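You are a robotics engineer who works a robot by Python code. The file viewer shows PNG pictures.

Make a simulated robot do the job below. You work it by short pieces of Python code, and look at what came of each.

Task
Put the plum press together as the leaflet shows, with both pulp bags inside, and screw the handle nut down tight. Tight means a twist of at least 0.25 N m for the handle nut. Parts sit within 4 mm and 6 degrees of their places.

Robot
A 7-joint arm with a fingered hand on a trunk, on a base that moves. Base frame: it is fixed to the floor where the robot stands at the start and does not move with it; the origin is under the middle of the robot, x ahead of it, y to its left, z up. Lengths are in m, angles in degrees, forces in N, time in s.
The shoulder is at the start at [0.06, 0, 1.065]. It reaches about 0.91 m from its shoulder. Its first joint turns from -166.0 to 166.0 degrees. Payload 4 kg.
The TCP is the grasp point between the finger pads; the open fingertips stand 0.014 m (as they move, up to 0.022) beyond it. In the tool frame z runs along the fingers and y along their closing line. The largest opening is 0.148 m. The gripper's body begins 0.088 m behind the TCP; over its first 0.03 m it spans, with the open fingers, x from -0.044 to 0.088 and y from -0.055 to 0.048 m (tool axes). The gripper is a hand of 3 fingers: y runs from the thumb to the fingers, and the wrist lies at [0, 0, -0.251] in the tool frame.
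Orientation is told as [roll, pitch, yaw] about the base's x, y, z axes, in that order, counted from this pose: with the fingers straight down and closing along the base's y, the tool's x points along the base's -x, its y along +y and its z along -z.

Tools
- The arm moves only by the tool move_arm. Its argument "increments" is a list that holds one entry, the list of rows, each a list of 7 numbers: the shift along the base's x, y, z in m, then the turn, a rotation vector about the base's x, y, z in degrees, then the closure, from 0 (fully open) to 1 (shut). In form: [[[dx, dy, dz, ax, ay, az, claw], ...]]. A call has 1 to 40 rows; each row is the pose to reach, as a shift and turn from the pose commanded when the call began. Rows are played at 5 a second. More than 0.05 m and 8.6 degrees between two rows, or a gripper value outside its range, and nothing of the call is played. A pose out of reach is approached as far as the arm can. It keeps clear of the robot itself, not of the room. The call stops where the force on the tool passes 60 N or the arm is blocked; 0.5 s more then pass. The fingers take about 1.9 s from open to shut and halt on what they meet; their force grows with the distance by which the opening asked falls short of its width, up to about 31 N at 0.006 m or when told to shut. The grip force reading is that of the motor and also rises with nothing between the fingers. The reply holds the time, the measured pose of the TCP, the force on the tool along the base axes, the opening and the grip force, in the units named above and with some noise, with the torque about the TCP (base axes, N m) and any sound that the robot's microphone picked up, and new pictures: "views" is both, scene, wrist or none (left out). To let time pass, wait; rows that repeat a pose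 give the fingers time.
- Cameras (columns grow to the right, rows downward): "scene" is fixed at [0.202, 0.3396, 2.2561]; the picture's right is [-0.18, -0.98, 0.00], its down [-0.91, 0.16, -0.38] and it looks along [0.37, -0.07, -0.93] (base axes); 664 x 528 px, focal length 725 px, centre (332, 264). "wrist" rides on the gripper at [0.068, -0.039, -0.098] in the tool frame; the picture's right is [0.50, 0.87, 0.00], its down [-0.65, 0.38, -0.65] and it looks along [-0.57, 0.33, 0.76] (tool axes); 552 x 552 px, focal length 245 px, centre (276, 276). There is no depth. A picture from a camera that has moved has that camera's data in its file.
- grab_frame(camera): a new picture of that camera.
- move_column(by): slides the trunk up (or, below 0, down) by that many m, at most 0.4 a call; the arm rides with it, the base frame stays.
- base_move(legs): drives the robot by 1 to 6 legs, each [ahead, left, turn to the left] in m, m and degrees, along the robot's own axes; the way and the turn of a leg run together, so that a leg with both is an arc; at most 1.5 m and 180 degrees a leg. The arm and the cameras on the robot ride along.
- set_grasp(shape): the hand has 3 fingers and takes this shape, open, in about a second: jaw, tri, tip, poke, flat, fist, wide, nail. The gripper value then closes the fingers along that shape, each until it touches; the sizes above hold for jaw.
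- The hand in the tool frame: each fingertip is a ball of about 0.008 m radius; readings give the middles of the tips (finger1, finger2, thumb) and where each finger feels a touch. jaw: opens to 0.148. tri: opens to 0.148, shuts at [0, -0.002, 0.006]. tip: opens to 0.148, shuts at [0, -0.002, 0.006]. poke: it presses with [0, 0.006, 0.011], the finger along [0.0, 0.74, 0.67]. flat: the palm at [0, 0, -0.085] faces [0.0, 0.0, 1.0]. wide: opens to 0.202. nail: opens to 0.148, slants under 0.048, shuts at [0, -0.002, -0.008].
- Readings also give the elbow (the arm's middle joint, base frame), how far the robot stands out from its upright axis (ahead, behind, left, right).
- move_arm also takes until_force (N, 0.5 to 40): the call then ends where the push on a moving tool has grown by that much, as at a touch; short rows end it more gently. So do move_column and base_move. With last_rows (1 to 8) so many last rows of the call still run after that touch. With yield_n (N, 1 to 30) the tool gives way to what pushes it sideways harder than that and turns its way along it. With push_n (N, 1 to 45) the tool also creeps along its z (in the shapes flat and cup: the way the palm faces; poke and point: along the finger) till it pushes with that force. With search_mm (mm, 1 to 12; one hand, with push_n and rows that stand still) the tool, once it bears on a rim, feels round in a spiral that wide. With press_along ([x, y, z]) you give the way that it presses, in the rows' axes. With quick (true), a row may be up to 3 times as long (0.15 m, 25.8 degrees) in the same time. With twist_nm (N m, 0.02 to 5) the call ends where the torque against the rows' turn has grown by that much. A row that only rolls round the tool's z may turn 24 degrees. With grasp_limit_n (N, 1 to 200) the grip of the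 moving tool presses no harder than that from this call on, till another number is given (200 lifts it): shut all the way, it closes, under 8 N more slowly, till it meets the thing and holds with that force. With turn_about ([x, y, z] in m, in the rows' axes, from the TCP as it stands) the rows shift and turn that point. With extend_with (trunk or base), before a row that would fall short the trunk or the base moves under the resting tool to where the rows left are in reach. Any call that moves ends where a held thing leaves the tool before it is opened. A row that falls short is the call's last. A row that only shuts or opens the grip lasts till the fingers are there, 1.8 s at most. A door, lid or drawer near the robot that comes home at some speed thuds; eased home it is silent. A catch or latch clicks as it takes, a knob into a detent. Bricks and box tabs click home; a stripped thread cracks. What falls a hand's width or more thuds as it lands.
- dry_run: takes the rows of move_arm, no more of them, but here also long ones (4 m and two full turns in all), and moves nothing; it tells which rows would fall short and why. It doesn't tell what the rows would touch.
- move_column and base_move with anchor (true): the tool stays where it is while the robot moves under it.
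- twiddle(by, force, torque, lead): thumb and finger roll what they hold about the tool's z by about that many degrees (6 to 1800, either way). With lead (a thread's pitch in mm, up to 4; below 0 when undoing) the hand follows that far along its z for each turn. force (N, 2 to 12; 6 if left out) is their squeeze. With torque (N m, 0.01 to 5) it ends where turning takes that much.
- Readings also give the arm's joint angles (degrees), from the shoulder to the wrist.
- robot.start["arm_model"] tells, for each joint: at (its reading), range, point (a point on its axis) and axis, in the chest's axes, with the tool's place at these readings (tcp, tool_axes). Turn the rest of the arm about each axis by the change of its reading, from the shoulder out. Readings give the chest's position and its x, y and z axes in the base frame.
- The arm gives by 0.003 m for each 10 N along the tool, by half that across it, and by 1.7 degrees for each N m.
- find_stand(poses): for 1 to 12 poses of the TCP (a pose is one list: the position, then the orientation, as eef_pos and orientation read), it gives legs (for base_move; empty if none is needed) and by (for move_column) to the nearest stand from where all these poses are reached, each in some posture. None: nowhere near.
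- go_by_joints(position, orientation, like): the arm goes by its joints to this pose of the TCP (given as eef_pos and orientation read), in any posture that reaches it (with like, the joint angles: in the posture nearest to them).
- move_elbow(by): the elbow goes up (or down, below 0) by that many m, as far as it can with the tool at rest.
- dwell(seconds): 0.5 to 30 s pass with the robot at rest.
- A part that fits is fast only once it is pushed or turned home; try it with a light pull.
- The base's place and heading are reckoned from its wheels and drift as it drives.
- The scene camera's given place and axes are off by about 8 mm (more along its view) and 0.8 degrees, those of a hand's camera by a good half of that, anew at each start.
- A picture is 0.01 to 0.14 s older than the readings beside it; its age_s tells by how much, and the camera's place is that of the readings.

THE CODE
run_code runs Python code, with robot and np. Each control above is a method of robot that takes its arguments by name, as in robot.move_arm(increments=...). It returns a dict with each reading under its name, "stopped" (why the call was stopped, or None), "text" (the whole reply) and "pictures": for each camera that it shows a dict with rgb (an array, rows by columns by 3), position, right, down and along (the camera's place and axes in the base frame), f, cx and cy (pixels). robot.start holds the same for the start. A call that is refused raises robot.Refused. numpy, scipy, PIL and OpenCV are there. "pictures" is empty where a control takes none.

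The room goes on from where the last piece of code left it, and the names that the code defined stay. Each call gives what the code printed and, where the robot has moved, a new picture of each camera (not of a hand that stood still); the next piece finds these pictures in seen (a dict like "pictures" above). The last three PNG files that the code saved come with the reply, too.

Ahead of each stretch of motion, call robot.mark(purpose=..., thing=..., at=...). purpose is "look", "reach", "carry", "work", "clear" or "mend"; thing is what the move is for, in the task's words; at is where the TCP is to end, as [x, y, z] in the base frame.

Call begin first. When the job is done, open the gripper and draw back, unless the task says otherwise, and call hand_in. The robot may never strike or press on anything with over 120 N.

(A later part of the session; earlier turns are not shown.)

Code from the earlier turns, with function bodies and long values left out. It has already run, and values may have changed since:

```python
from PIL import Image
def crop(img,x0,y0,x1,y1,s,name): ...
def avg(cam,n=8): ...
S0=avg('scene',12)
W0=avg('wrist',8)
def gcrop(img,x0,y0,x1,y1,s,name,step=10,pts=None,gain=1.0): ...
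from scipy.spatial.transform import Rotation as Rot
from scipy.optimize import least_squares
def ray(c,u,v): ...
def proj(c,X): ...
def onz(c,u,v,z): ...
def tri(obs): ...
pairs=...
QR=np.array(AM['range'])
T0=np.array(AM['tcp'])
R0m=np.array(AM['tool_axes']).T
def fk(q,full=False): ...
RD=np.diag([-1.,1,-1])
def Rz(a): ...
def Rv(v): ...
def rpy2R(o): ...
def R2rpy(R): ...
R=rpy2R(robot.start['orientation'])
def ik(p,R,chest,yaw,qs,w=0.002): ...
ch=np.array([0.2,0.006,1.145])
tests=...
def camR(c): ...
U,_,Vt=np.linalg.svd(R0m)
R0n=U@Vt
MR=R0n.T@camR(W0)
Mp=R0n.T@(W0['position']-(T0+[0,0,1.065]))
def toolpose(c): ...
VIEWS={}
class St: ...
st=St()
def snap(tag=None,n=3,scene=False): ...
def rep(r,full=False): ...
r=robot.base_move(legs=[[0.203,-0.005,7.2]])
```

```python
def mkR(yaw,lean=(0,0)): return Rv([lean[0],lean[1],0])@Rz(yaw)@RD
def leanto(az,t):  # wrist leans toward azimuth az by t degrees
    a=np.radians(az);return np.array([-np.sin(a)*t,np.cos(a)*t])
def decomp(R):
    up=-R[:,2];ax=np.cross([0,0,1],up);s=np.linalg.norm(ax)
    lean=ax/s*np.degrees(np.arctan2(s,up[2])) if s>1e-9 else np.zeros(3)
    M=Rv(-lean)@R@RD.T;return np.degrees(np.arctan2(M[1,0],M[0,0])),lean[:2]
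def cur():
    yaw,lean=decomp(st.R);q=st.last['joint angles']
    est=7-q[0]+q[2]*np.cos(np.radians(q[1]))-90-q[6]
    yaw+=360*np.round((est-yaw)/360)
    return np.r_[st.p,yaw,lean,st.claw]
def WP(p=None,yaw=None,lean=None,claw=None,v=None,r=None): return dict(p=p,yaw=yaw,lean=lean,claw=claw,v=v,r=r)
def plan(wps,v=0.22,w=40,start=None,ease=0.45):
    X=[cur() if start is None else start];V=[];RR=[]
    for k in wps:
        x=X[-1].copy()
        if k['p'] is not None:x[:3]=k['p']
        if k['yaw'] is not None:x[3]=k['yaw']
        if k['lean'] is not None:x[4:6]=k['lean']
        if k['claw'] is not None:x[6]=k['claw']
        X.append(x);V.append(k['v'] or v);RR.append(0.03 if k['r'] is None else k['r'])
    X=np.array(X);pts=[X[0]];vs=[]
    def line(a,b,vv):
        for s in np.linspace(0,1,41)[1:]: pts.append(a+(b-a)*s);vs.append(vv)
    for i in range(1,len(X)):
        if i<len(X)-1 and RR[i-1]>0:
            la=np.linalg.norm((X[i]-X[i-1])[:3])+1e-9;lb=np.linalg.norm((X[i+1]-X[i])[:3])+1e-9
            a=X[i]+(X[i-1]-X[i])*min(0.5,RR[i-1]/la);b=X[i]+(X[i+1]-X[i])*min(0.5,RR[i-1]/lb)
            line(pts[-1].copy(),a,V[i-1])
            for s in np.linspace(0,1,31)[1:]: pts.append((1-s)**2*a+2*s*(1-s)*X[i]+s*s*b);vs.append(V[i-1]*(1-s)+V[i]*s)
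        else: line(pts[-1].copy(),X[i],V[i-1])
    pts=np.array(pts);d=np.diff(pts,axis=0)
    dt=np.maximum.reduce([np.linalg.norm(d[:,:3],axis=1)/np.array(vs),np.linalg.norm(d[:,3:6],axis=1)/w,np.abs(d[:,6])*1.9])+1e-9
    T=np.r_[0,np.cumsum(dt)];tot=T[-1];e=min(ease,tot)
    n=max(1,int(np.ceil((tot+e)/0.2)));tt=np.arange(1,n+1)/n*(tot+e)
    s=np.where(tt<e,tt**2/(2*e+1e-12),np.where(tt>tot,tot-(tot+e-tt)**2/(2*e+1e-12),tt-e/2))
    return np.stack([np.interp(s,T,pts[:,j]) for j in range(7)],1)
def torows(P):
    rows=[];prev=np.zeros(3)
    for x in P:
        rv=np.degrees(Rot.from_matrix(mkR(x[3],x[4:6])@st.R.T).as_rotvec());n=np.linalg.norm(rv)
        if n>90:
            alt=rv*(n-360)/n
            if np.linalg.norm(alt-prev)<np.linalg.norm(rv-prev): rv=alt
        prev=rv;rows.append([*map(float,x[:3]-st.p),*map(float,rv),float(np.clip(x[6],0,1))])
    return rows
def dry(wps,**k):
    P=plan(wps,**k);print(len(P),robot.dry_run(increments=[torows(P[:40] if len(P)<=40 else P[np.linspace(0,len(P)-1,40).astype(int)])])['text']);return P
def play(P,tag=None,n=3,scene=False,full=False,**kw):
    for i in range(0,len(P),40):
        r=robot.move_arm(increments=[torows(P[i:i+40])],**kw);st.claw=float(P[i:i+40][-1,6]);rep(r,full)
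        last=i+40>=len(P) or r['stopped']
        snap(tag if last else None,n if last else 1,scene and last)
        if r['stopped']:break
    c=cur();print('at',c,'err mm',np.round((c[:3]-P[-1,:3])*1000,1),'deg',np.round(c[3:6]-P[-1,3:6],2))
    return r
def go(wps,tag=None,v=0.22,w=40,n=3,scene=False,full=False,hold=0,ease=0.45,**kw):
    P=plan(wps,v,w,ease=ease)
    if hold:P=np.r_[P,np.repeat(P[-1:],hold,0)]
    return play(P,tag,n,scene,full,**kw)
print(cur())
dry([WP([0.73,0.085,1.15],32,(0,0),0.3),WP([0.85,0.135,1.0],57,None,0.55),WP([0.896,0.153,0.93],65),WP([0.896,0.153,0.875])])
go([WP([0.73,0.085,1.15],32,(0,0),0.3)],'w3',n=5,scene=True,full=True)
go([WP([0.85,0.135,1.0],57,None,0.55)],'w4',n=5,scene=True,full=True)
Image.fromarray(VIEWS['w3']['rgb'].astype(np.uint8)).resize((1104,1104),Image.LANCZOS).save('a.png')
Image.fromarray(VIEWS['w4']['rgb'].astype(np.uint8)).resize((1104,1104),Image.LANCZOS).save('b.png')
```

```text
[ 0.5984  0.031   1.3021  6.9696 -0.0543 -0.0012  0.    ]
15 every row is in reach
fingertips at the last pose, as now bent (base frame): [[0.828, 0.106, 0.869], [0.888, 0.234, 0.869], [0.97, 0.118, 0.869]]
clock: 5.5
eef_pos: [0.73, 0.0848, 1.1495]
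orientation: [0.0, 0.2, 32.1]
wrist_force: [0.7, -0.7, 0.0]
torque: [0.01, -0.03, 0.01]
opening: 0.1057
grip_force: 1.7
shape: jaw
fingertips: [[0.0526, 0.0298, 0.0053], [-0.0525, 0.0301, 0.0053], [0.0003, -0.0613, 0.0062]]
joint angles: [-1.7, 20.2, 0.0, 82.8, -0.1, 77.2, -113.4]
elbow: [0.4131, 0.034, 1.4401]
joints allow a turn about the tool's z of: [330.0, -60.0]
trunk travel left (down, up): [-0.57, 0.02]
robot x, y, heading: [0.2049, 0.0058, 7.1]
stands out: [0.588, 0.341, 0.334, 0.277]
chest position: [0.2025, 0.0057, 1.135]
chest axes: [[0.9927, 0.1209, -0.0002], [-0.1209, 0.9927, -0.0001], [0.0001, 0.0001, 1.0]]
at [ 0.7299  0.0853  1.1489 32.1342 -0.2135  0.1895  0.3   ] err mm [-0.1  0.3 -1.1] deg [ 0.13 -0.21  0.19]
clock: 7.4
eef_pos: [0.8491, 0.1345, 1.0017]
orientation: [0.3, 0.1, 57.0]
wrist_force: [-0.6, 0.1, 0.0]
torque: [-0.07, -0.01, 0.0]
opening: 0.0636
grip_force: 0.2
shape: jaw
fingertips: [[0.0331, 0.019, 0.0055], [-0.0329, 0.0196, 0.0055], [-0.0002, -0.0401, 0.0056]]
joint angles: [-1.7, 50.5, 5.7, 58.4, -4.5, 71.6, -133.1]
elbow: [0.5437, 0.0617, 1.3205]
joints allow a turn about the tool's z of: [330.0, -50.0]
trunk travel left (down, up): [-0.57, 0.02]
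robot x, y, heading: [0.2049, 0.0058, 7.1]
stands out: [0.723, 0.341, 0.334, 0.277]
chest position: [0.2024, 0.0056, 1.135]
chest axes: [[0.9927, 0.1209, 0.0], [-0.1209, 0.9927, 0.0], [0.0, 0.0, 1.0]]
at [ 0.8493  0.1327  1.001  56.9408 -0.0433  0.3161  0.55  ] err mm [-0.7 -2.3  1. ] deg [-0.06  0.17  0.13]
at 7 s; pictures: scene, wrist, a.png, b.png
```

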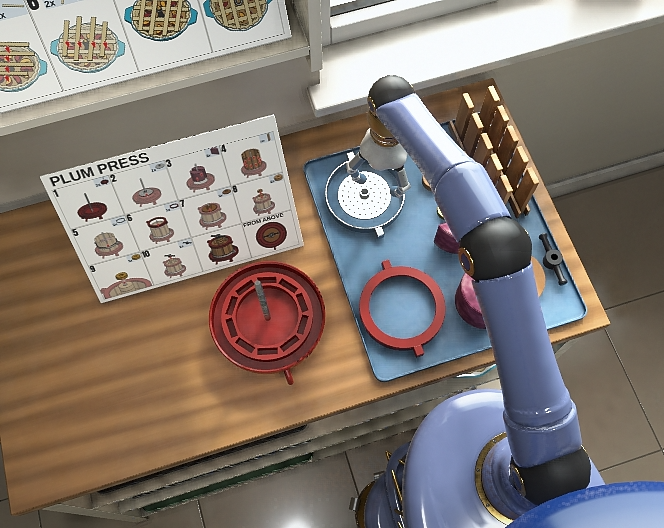

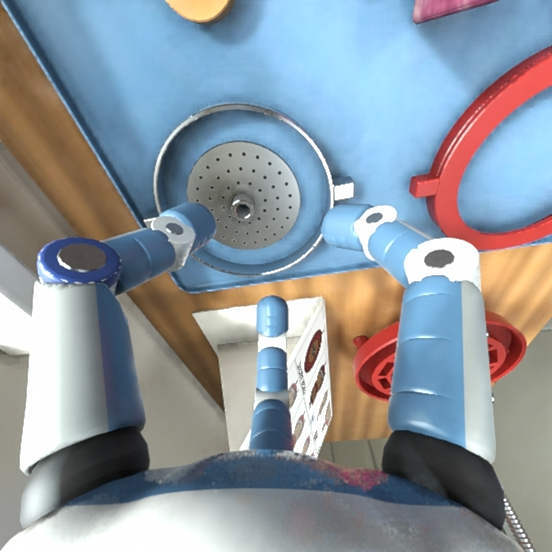

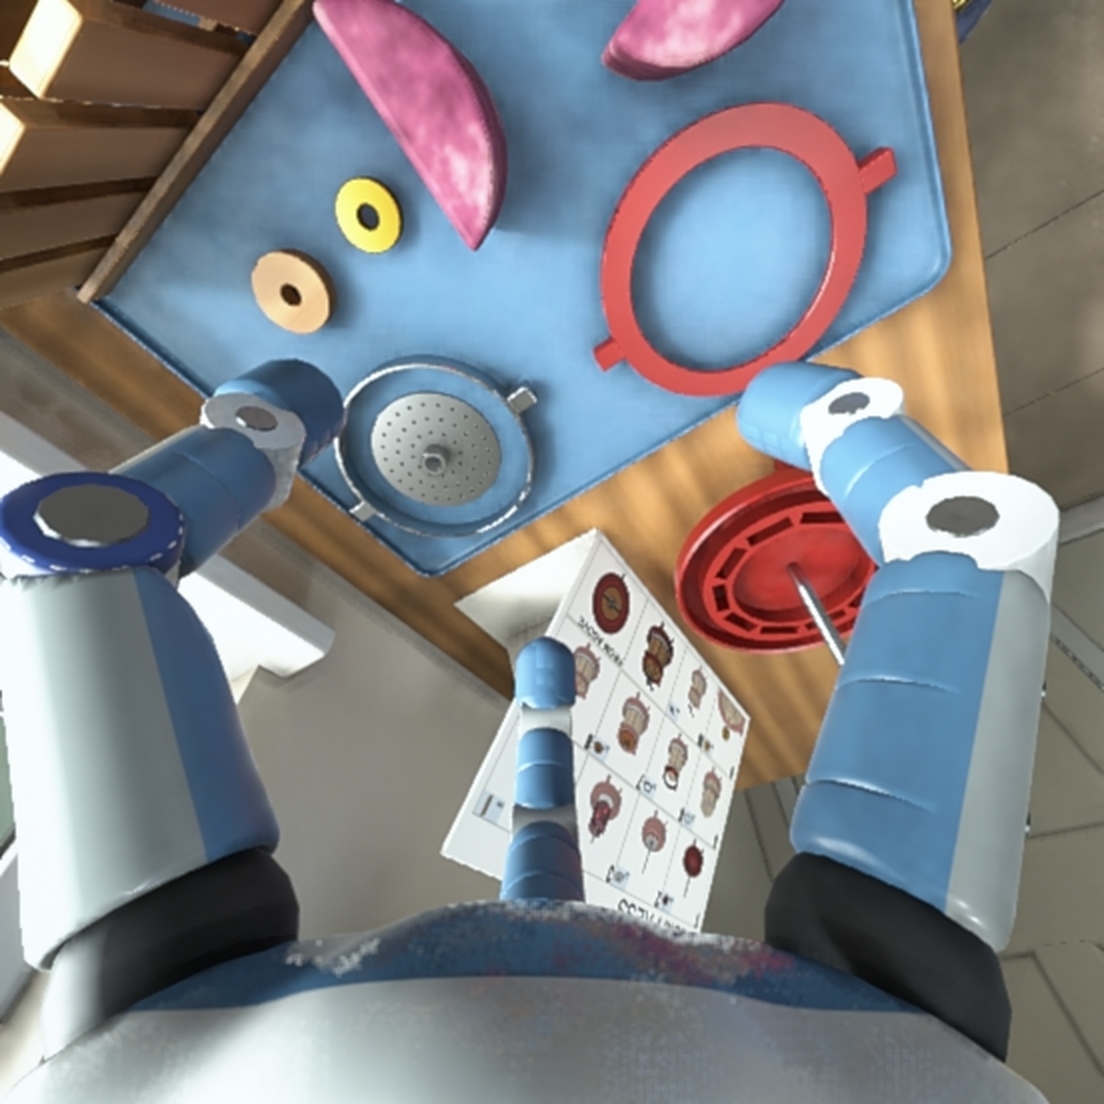

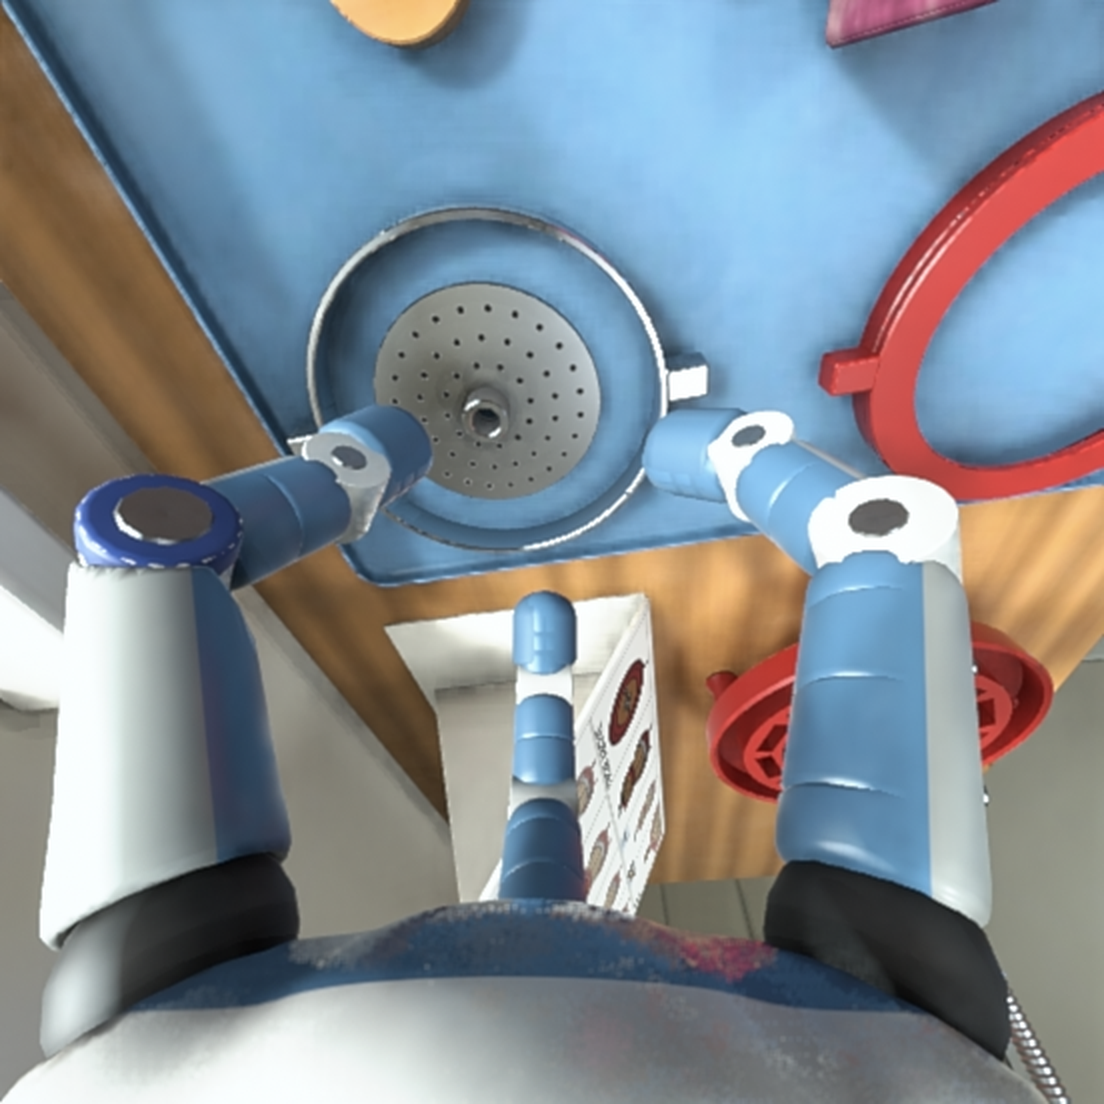

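```python
r=st.last;print(r['eef_pos'],r['orientation'],toolpose(r['pictures']['wrist'])[0],R2rpy(toolpose(r['pictures']['wrist'])[1]),st.p)
print(fk(np.array(r['joint angles']))[0]@np.array(r['chest axes'])+r['chest position'])
gcrop(VIEWS['w2']['rgb'],110,10,440,310,4.5,'a.png',step=20)
gcrop(VIEWS['w3']['rgb'],110,30,460,340,4.2,'b.png',step=20)
gcrop(VIEWS['w4']['rgb'],135,90,460,300,4.8,'c.png',step=20)
```

```text
Traceback (most recent call last):
  File "code12", line 2, in <module>
    r=st.last;print(r['eef_pos'],r['orientation'],toolpose(r['pictures']['wrist'])[0],R2rpy(toolpose(r['pictures']['wrist'])[1]),st.p)
                                                           ~~~~~~~~~~~~~^^^^^^^^^
KeyError: 'wrist'
at 7 s; pictures: none, as the robot has not moved
```

```python
r=st.last;print(r['eef_pos'],r['orientation'],st.p,toolpose(seen['wrist'])[0] if 'wrist' in seen else None)
print(fk(np.array(r['joint angles']))[0]@np.array(r['chest axes'])+r['chest position'])
gcrop(VIEWS['w2']['rgb'],110,10,440,310,4.5,'a.png',step=20)
gcrop(VIEWS['w3']['rgb'],110,30,460,340,4.2,'b.png',step=20)
gcrop(VIEWS['w4']['rgb'],135,90,460,300,4.8,'c.png',step=20)
```

```text
[0.8491, 0.1345, 1.0017] [0.3, 0.1, 57.0] [0.8493 0.1327 1.001 ] [0.8493 0.1327 1.001 ]
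[0.8492 0.132  1.0014]
at 7 s; pictures: a.png, b.png, c.png
```

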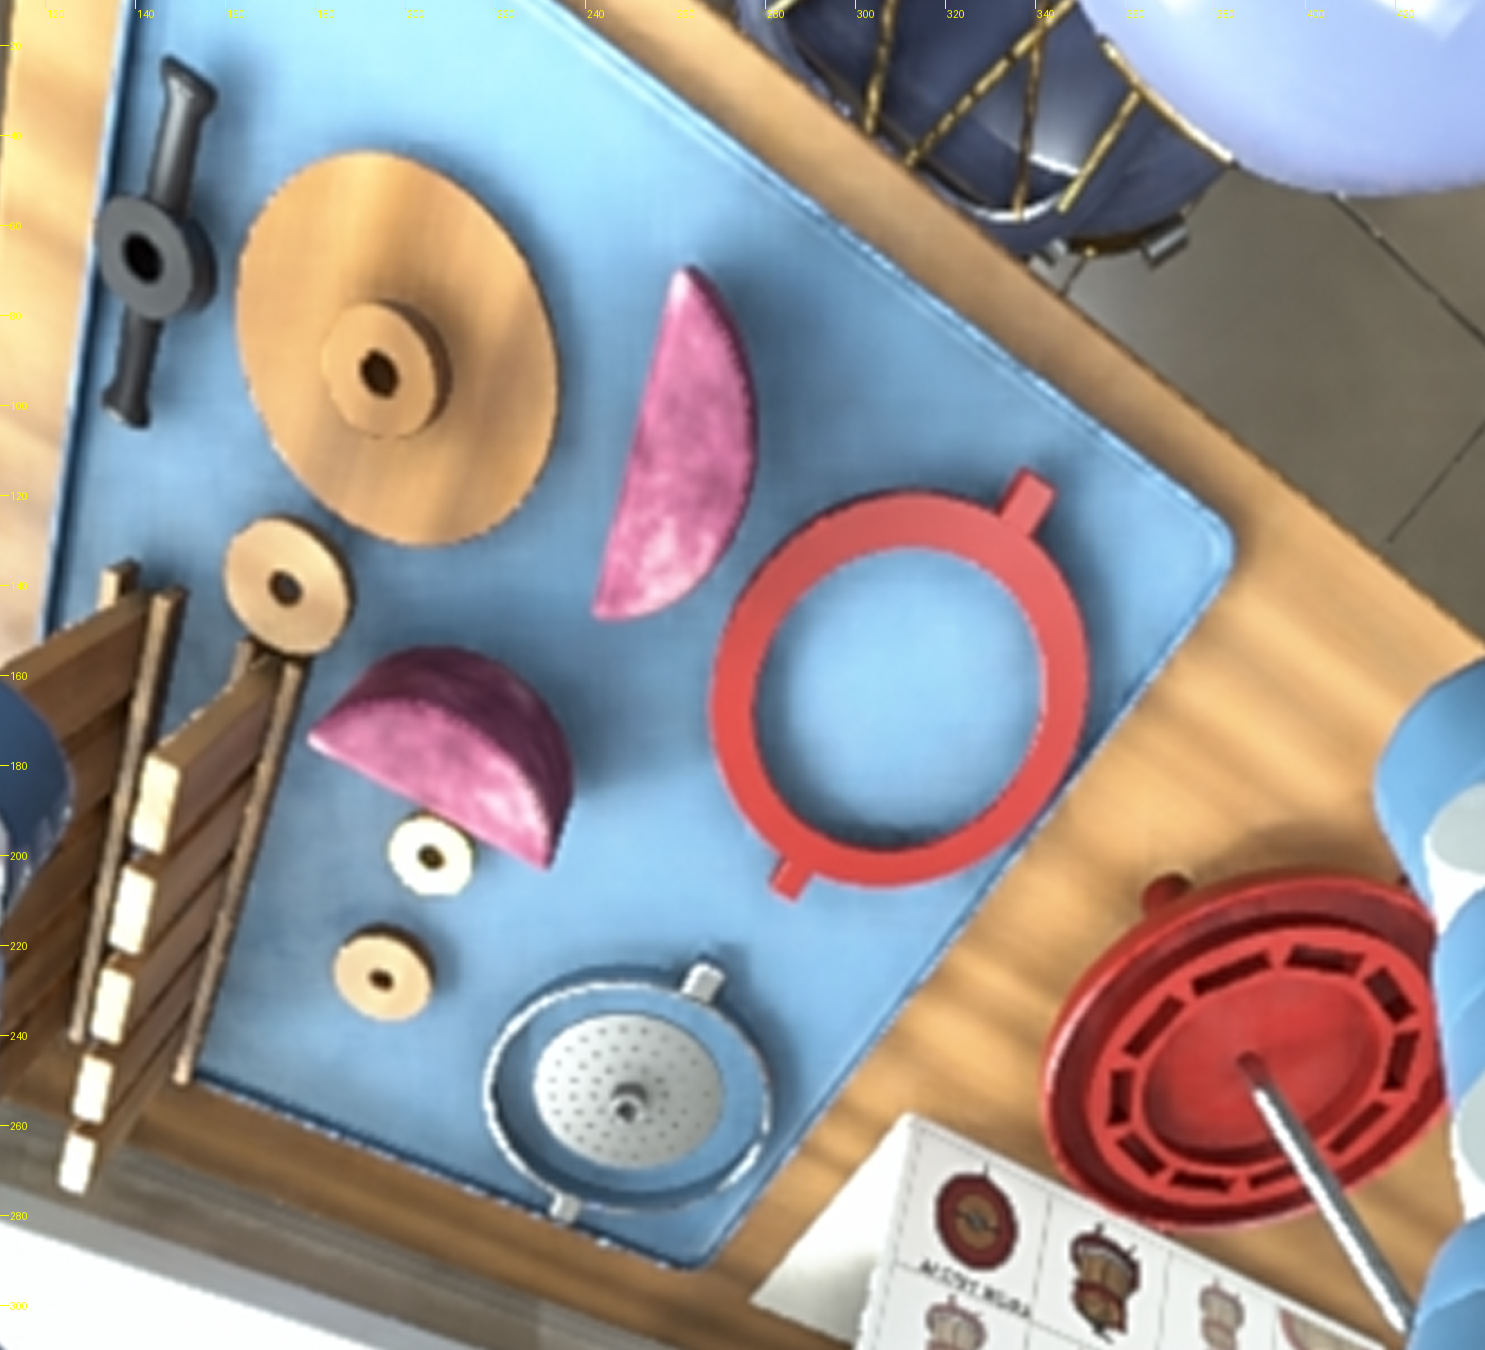

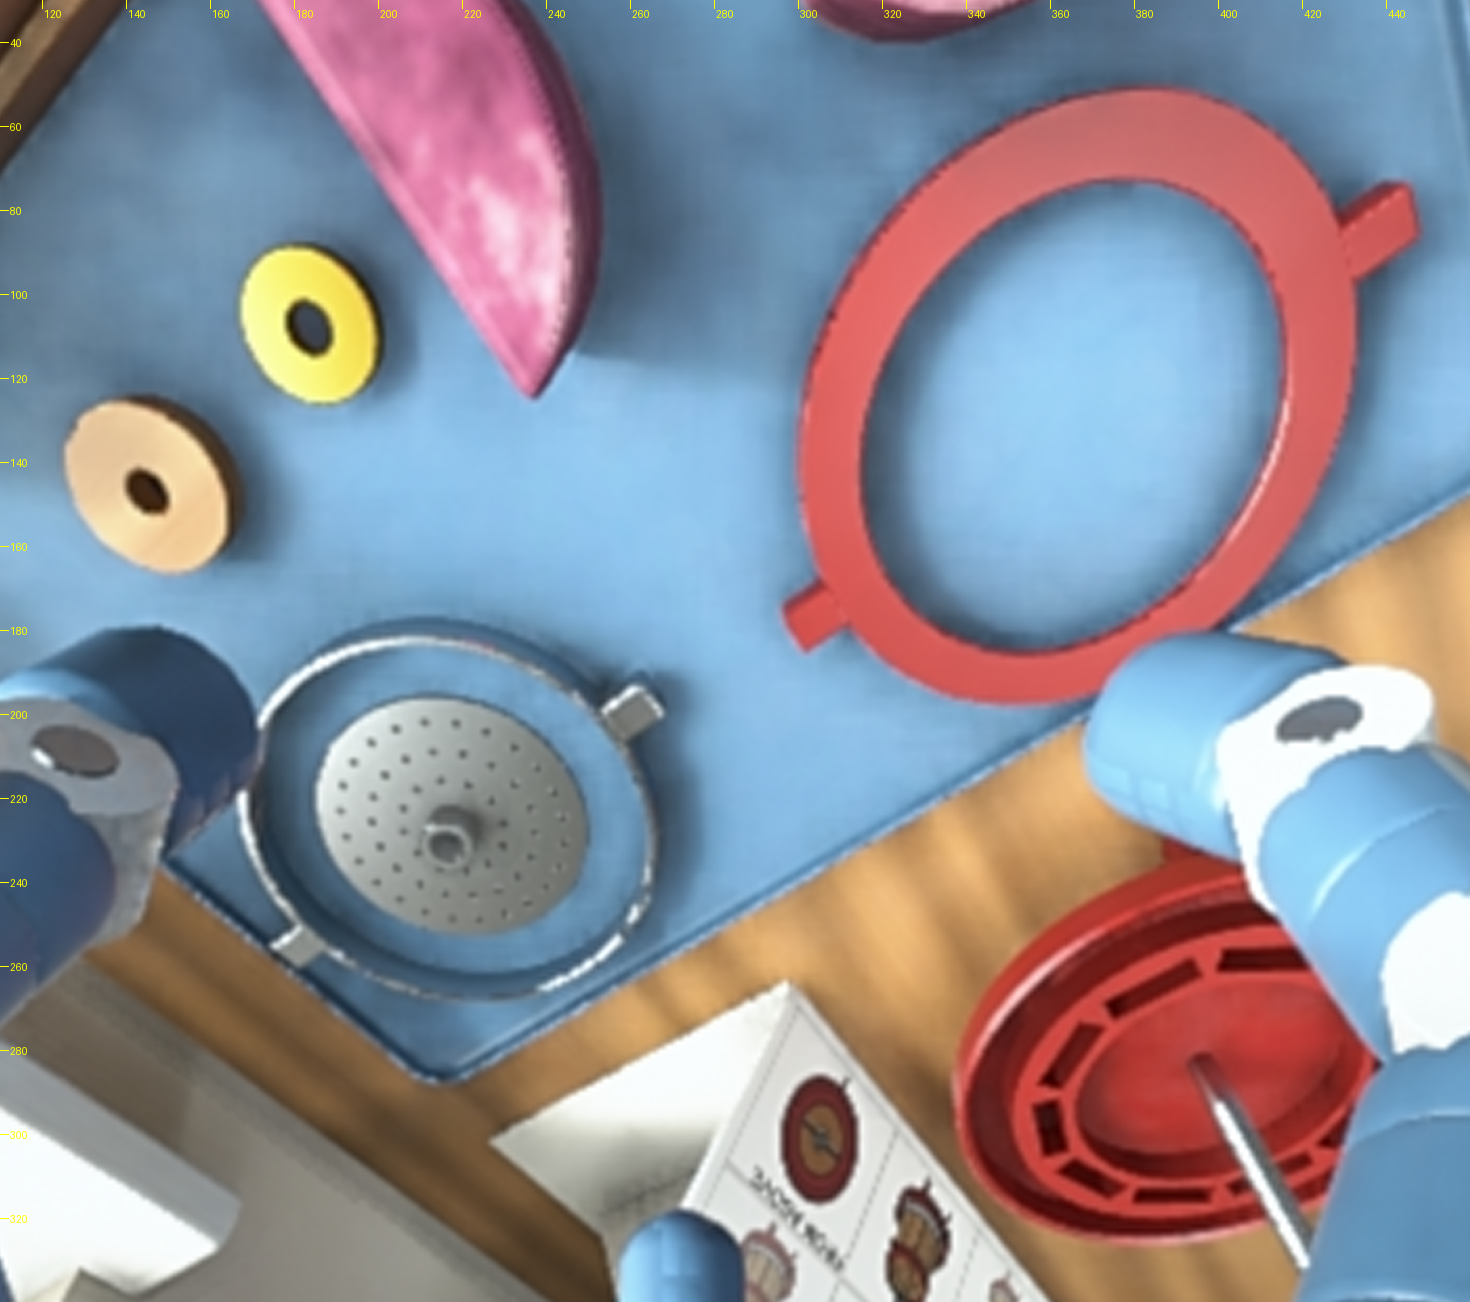

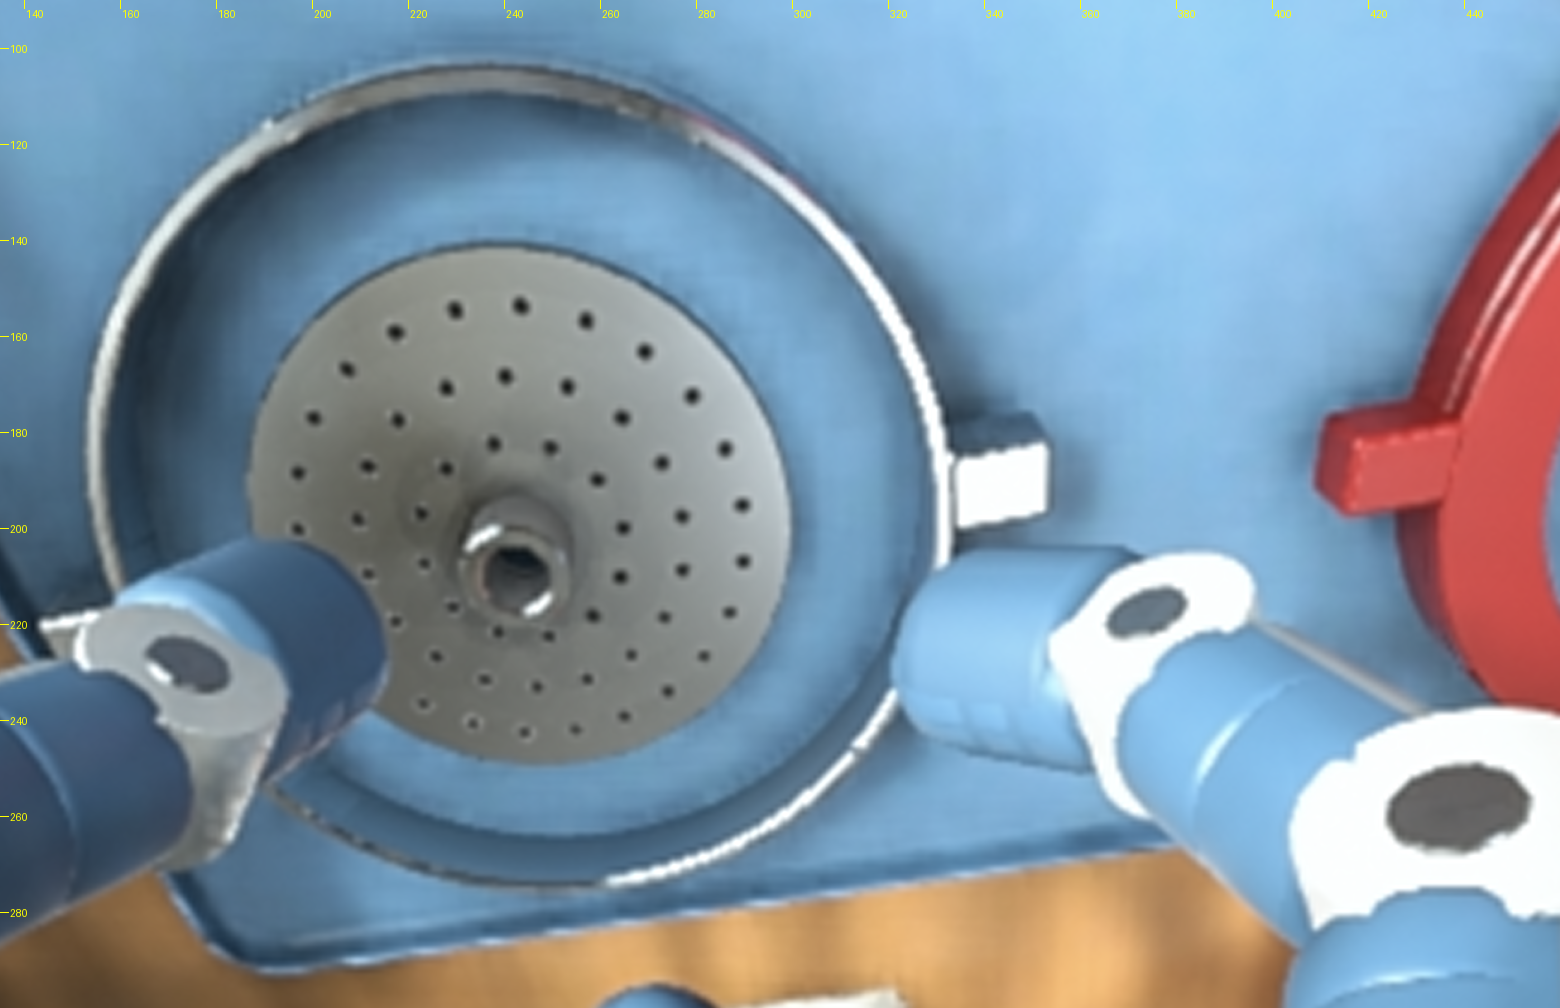

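```python
OBS={}
for k,(a,b) in pairs.items():
    if k in('slot_n',) or k.startswith('bag'):continue
    OBS[('s0',k)]=a;OBS[('w0',k)]=b
OBS[('s0','washer')]=(446.4,208.5)
def addobs(v,x0,y0,s,d):
    for k,(a,b) in d.items(): OBS[(v,k)]=(x0+a/s,y0+b/s)
addobs('w2',110,10,4.5,dict(nut=(144,258),plate=(379,371),blockA=(286,588),washer=(430,857),blockB=(381,979),strainer=(628,1109),stL0=(155,803),stL1=(132,911),stL2=(111,1005),stL3=(93,1089),stL4=(77,1163),ringear_n=(1028,503),ringear_f=(790,880),hoopear_n=(703,980),hoopear_f=(565,1210),spin_bot=(1249,1062)))
addobs('w3',110,30,4.2,dict(washer=(309,327),blockB=(147,491),strainer=(447,845),ringear_n=(1378,230),ringear_f=(815,617),hoopear_n=(634,711),hoopear_f=(297,947),spin_bot=(1201,1063)))
addobs('w4',135,90,4.8,dict(strainer=(515,573),hoopear_n=(1001,485),ringear_f=(1398,470)))
PR={'wm':np.zeros(6),'sc':np.zeros(6),'fa':np.zeros(3)}
SIG={'wm':np.array([.005,.005,.005,.6,.6,.6]),'sc':np.array([.012,.012,.015,1,1,1]),'fa':np.array([.005,.005,.3])}
SR0=camR(S0)
def cam(v,P=None):
    P=P or PR
    w=VIEWS[v] if isinstance(v,str) else v
    if w['kind']=='s':
        R=SR0@Rv(P['sc'][3:]);p=S0['position']+P['sc'][:3];f=725.3;cx,cy=331.5,263.5
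    else:
        R=w['tR']@MR@Rv(P['wm'][3:]);p=w['tp']+w['tR']@(Mp+P['wm'][:3]);f=245.;cx=cy=275.5
        if isinstance(v,str) and v in('w0','w1'):
            A=Rz(P['fa'][2]);R=A@R;p=A@p+[P['fa'][0],P['fa'][1],0]
    return dict(position=p,right=R[:,0],down=R[:,1],along=R[:,2],f=f,cx=cx,cy=cy)
def solve(resf,keys,P,loss='soft_l1',fs=1.0,show=True):
    sz=[np.size(P[k]) for k in keys];ix=np.r_[0,np.cumsum(sz)]
    def un(x):
        Q=dict(P)
        for k,a,b in zip(keys,ix[:-1],ix[1:]):Q[k]=x[a:b]
        return Q
    def f(x):
        Q=un(x);return np.concatenate([resf(Q)]+[Q[k]/SIG[k] for k in keys if k in SIG])
    s=least_squares(f,np.concatenate([np.ravel(P[k]) for k in keys]).astype(float),loss=loss,f_scale=fs,x_scale='jac')
    Q=un(s.x);P.update(Q)
    sd=np.sqrt(np.abs(np.diag(np.linalg.pinv(s.jac.T@s.jac))))
    if show:
        for k,a,b in zip(keys,ix[:-1],ix[1:]):print(k,P[k],'+-',sd[a:b])
    return s
names=sorted({k for _,k in OBS})
for k in names: PR['p_'+k]=tri([(cam(v),*uv) for (v,kk),uv in OBS.items() if kk==k])[0]
def resp(Q):
    C={v:cam(v,Q) for v in {v for v,_ in OBS}}
    return np.concatenate([(proj(C[v],Q['p_'+k])-uv)/0.3 for (v,k),uv in OBS.items()])
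s=solve(resp,['wm','sc','fa']+['p_'+k for k in names],PR)
rr=resp(PR).reshape(-1,2)*0.3;print(np.sqrt((rr**2).mean()))
for (o,e) in zip(OBS,rr):
    if np.abs(e).max()>0.5:print(o,e)
```

```text
wm [ 0.0023 -0.0007 -0.0016  0.1095 -0.2058  0.0031] +- [0.0033 0.0019 0.0053 0.1191 0.3139 0.3009]
sc [ 0.0032 -0.0015 -0.021  -0.4612 -0.3329  0.395 ] +- [0.0064 0.0067 0.0066 0.2399 0.289  0.3334]
fa [-0.0003  0.0008 -0.0945] +- [0.001  0.0015 0.0869]
p_blockA [ 0.7396 -0.1078  0.8813] +- [0.0035 0.0025 0.0058]
p_blockB [0.8888 0.0047 0.8815] +- [0.0029 0.0028 0.0057]
p_hoopear_f [0.9717 0.1671 0.881 ] +- [0.0023 0.0029 0.0057]
p_hoopear_n [0.7871 0.1435 0.8802] +- [0.0019 0.0021 0.0054]
p_nut [ 0.6655 -0.187   0.8892] +- [0.0039 0.0026 0.0058]
p_plate [ 0.6417 -0.103   0.9066] +- [0.0034 0.0022 0.0058]
p_ringear_f [0.7137 0.144  0.8822] +- [0.0019 0.0019 0.0054]
p_ringear_n [0.5298 0.1205 0.8797] +- [0.0021 0.0017 0.0056]
p_spin_bot [0.6378 0.3944 0.9082] +- [0.0012 0.0015 0.0057]
p_spin_top [0.6371 0.3934 1.1014] +- [0.0017 0.0015 0.0056]
p_stL0 [ 0.7904 -0.0988  0.9994] +- [0.0035 0.0024 0.0056]
p_stL1 [ 0.8393 -0.0925  0.9995] +- [0.0035 0.0026 0.0056]
p_stL2 [ 0.8882 -0.0861  0.9994] +- [0.0034 0.0028 0.0056]
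p_stL3 [ 0.9371 -0.0798  0.9993] +- [0.0034 0.003  0.0056]
p_stL4 [ 0.9857 -0.0733  0.9997] +- [0.0034 0.0032 0.0056]
p_stR0 [ 0.7967 -0.1526  1.0005] +- [0.0038 0.0026 0.0056]
p_stR1 [ 0.8467 -0.1469  0.9991] +- [0.0038 0.0028 0.0056]
p_strainer [0.8821 0.1558 0.8817] +- [0.0019 0.0025 0.0055]
p_washer [ 0.8144 -0.0048  0.8751] +- [0.003  0.0025 0.0061]
0.15660778007274645
('s0', 'spin_bot') [-0.2098 -0.5019]
('w3', 'ringear_f') [0.2538 0.6345]
at 7 s; pictures: none, as the robot has not moved
```

```python
from scipy.ndimage import map_coordinates, gaussian_filter1d
def circ(c,r,n=48,a0=0,a1=360):
    a=np.radians(a0+(np.arange(n)+.5)/n*(a1-a0))
    return np.asarray(c)+r*np.stack([np.cos(a),np.sin(a),0*a],1),np.stack([-np.sin(a),np.cos(a),0*a],1)
def seg(a,b,n=6,m=0.15):
    s=np.linspace(m,1-m,n)[:,None];a=np.asarray(a);b=np.asarray(b);return a+(b-a)*s,np.repeat([(b-a)/np.linalg.norm(b-a)],n,0)
def cat(L): return np.concatenate([l[0] for l in L]),np.concatenate([l[1] for l in L])
def rect(c,ang,L,Wd,n=5,m=2):
    t=Rz(ang)@[L/2,0,0];nn=Rz(ang)@[0,Wd/2,0];c=np.asarray(c)
    return cat([seg(c-t-nn,c+t-nn,n,.2),seg(c+t-nn,c+t+nn,m,.4),seg(c+t+nn,c-t+nn,n,.2),seg(c-t+nn,c-t-nn,m,.4)])
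def edges(img,uv,nrm,rng=2.5,thr=12,pol=0):
    s=np.arange(-rng-1.5,rng+1.51,0.25)
    X=uv[:,None,:]+nrm[:,None,:]*s[None,:,None];tg=np.stack([-nrm[:,1],nrm[:,0]],1)
    I=0
    for o in(-.7,0,.7):
        Y=X+o*tg[:,None,:]
        I=I+np.stack([map_coordinates(img[...,c],[Y[...,1],Y[...,0]],order=1,mode='nearest') for c in range(3)],-1)/3
    G=gaussian_filter1d(I,2.0,axis=1,order=1)*4;g=np.linalg.norm(G,axis=2)
    if pol: g=np.where(G.sum(2)*pol>0,g,0)
    sc=g*np.exp(-.5*(s/rng)**2)*(np.abs(s)<=rng)
    pk=np.zeros_like(g,bool);pk[:,1:-1]=(g[:,1:-1]>=g[:,2:])&(g[:,1:-1]>g[:,:-2])
    sc=sc*pk;j=np.clip(sc.argmax(1),1,len(s)-2);i=np.arange(len(uv))
    a,b,c=g[i,j-1],g[i,j],g[i,j+1];d=s[j]+0.25*np.clip(0.5*(a-c)/(a-2*b+c-1e-9),-1,1)
    ok=(sc[i,j]>0)&(b>thr)&(uv.min(1)>4)&(uv[:,0]<img.shape[1]-5)&(uv[:,1]<img.shape[0]-5)
    return uv+nrm*d[:,None],ok
CURV={}
def measure(v,name,P=None,rng=2.5,thr=12):
    P=P or PR;c=cam(v,P);cv=CURV[name];X,T=cv['f'](P)
    uv=proj(c,X);t=proj(c,X+T*1e-4)-uv;t/=np.linalg.norm(t,axis=1)[:,None];n=np.stack([-t[:,1],t[:,0]],1)
    # n points to the outside of a counter-clockwise outline seen from above
    e,ok=edges(VIEWS[v]['rgb'],uv,n,rng,thr,cv.get('pol',0))
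    ok&=((X-c['position'])@c['along'])>0.02
    out=np.cross(T,[0,0,1.]);fac=((c['position']-X)*out).sum(1)/np.linalg.norm(c['position']-X,axis=1)
    if cv.get('side'): ok&=fac*cv['side']>0.02
    if cv.get('vis'): ok&=cv['vis'](v,X,c,P)
    m=VIEWS[v].get('mask')
    if m is not None: ok&=~m[np.clip(uv[:,1].round().astype(int),0,m.shape[0]-1),np.clip(uv[:,0].round().astype(int),0,m.shape[1]-1)]
    return dict(v=v,name=name,e=e[ok],n=n[ok],ok=ok)
def rese(M,Q,sig=0.5):
    C={v:cam(v,Q) for v in {m['v'] for m in M}};Xs={n:CURV[n]['f'](Q)[0] for n in {m['name'] for m in M}}
    return np.concatenate([((proj(C[m['v']],Xs[m['name']][m['ok']])-m['e'])*m['n']).sum(1)/sig for m in M])
def draw(v,names,box,s,fn,P=None,M=None,extra=None,gain=1.0):
    P=P or PR;c=cam(v,P);pts=[proj(c,CURV[n]['f'](P)[0]) for n in names]
    if extra is not None: pts.append(proj(c,np.array(extra)))
    w=VIEWS[v] if isinstance(v,str) else v
    gcrop(w['rgb'],*box,s,fn,step=20,pts=np.concatenate(pts) if pts else None,gain=gain)
def around(v,X,r):
    u=proj(cam(v),X);return (u[0]-r,u[1]-r,u[0]+r,u[1]+r)
def rad(v,u,vv,k):
    X=onz(cam(v),u,vv,PR[k][2]);return np.linalg.norm(X-PR[k])
c=cam('s0')
print('blockA r',rad('s0',516.8,231.5,'p_blockA'),'hole',rad('s0',508.2,231.3,'p_blockA'),'washer',rad('s0',456.2,208.5,'p_washer'),'nut',rad('s0',562,256.4,'p_nut'),'platehub',rad('s0',528.3,271.3,'p_plate'))
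for z in(0.885,0.89,0.9,0.91,0.92,0.93):
    print(z,onz(c,267.4,315.5,z),onz(cam('w2'),388.5,247.6,z))
cs=onz(c,267.3,315.6,0.92)
for n,(u,v) in dict(slot=(267.5,351.3),sl_l=(257.3,351.3),sl_r=(277.7,351.3),sl_in=(267.5,348),sl_out=(267.5,354.5),rin=(298.5,315.5),rout=(313,315.5),rim=(325,316)).items():
    X=onz(c,u,v,0.92)-cs;print(n,X,np.linalg.norm(X),np.degrees(np.arctan2(X[1],X[0])))
```

```text
blockA r 0.02462731739728783 hole 0.007163834248833364 washer 0.020387960563830618 nut 0.016216170581293734 platehub 0.019312799869825464
0.885 [0.649  0.3948 0.885 ] [0.6446 0.4211 0.885 ]
0.89 [0.6474 0.3946 0.89  ] [0.6435 0.4169 0.89  ]
0.9 [0.6441 0.3942 0.9   ] [0.6414 0.4084 0.9   ]
0.91 [0.6408 0.3937 0.91  ] [0.6392 0.3999 0.91  ]
0.92 [0.6375 0.3933 0.92  ] [0.6371 0.3914 0.92  ]
0.93 [0.6342 0.3929 0.93  ] [0.635  0.3829 0.93  ]
slot [-0.0689  0.0099  0.    ] 0.0695958981479385 171.80749110260876
sl_l [-0.0654  0.0286  0.    ] 0.07140823754619552 156.37794935622293
sl_r [-0.0723 -0.0088  0.    ] 0.07287584136977344 -173.0847367727341
sl_in [-0.0626  0.009   0.    ] 0.06327298128774701 171.83872276045716
sl_out [-0.0749  0.0108  0.    ] 0.07570647429487772 171.78226536759124
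rin [-0.0106 -0.0583  0.    ] 0.05923259957287313 -100.31942868585433
rout [-0.0156 -0.0853  0.    ] 0.08674913840053491 -100.3803317969608
rim [-0.0208 -0.1075  0.    ] 0.1095230246299127 -100.92634260354598
at 7 s; pictures: none, as the robot has not moved
```

```python
PR.update(press=np.array([0.6376,0.3938,0.919,171.8]),slot=np.array([0.0695,0.038,0.0124]),pring=np.array([0.0592,0.0867]),prim=np.array([0.1095,0.925]))
def slotc(P,k):
    a=P['press'][3]+36*k;return P['press'][:3]+Rz(a)@[P['slot'][0],0,0],a
CURV['slots']=dict(f=lambda P:cat([rect(slotc(P,k)[0],slotc(P,k)[1]+90,P['slot'][1],P['slot'][2]) for k in range(10)]),pol=1)
CURV['pin']=dict(f=lambda P:circ(P['press'][:3],P['pring'][0]),pol=1)
CURV['pout']=dict(f=lambda P:circ(P['press'][:3],P['pring'][1]),pol=-1)
for k,(ro,ri) in dict(blockA=(.0246,.0072),blockB=(.0246,.0072),washer=(.020,.0072),nut=(.016,.007),plate=(.0195,.0072)).items():
    PR['r_'+k]=np.array([ro,ri])
    CURV[k+'_o']=dict(f=lambda P,k=k:circ(P['p_'+k],P['r_'+k][0],24))
    CURV[k+'_i']=dict(f=lambda P,k=k:circ(P['p_'+k],P['r_'+k][1],12),pol=1)
PR['ring']=np.array([0.6218,0.1322,0.882]);PR['r_ring']=np.array([0.0845,0.066])
CURV['ring_i']=dict(f=lambda P:circ(P['ring'],P['r_ring'][1]),side=1)
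CURV['ring_o']=dict(f=lambda P:circ(P['ring'],P['r_ring'][0]),side=-1)
PR['disk']=np.array([0.8821,0.1558,0.866,0.056])
CURV['disk']=dict(f=lambda P:circ(P['disk'][:3],P['disk'][3]),pol=-1)
PR['pdisk']=np.array([0.873,0.058])
CURV['pdisk']=dict(f=lambda P:circ([*P['p_plate'][:2],P['pdisk'][0]],P['pdisk'][1]),side=-1)
PR['hoop']=np.array([0.8794,0.1553,0.881]);PR['r_hoop']=np.array([0.0845,0.0815])
CURV['hoop_o']=dict(f=lambda P:circ(P['hoop'],P['r_hoop'][0]));CURV['hoop_i']=dict(f=lambda P:circ(P['hoop'],P['r_hoop'][1]))
draw('s0',list(CURV),(200,140,580,390),4,'a.png');draw('w2',list(CURV),(120,10,440,300),4.5,'b.png');draw('w4',list(CURV),(135,90,552,420),3.5,'c.png')
```

```text
at 7 s; pictures: a.png, b.png, c.png
```

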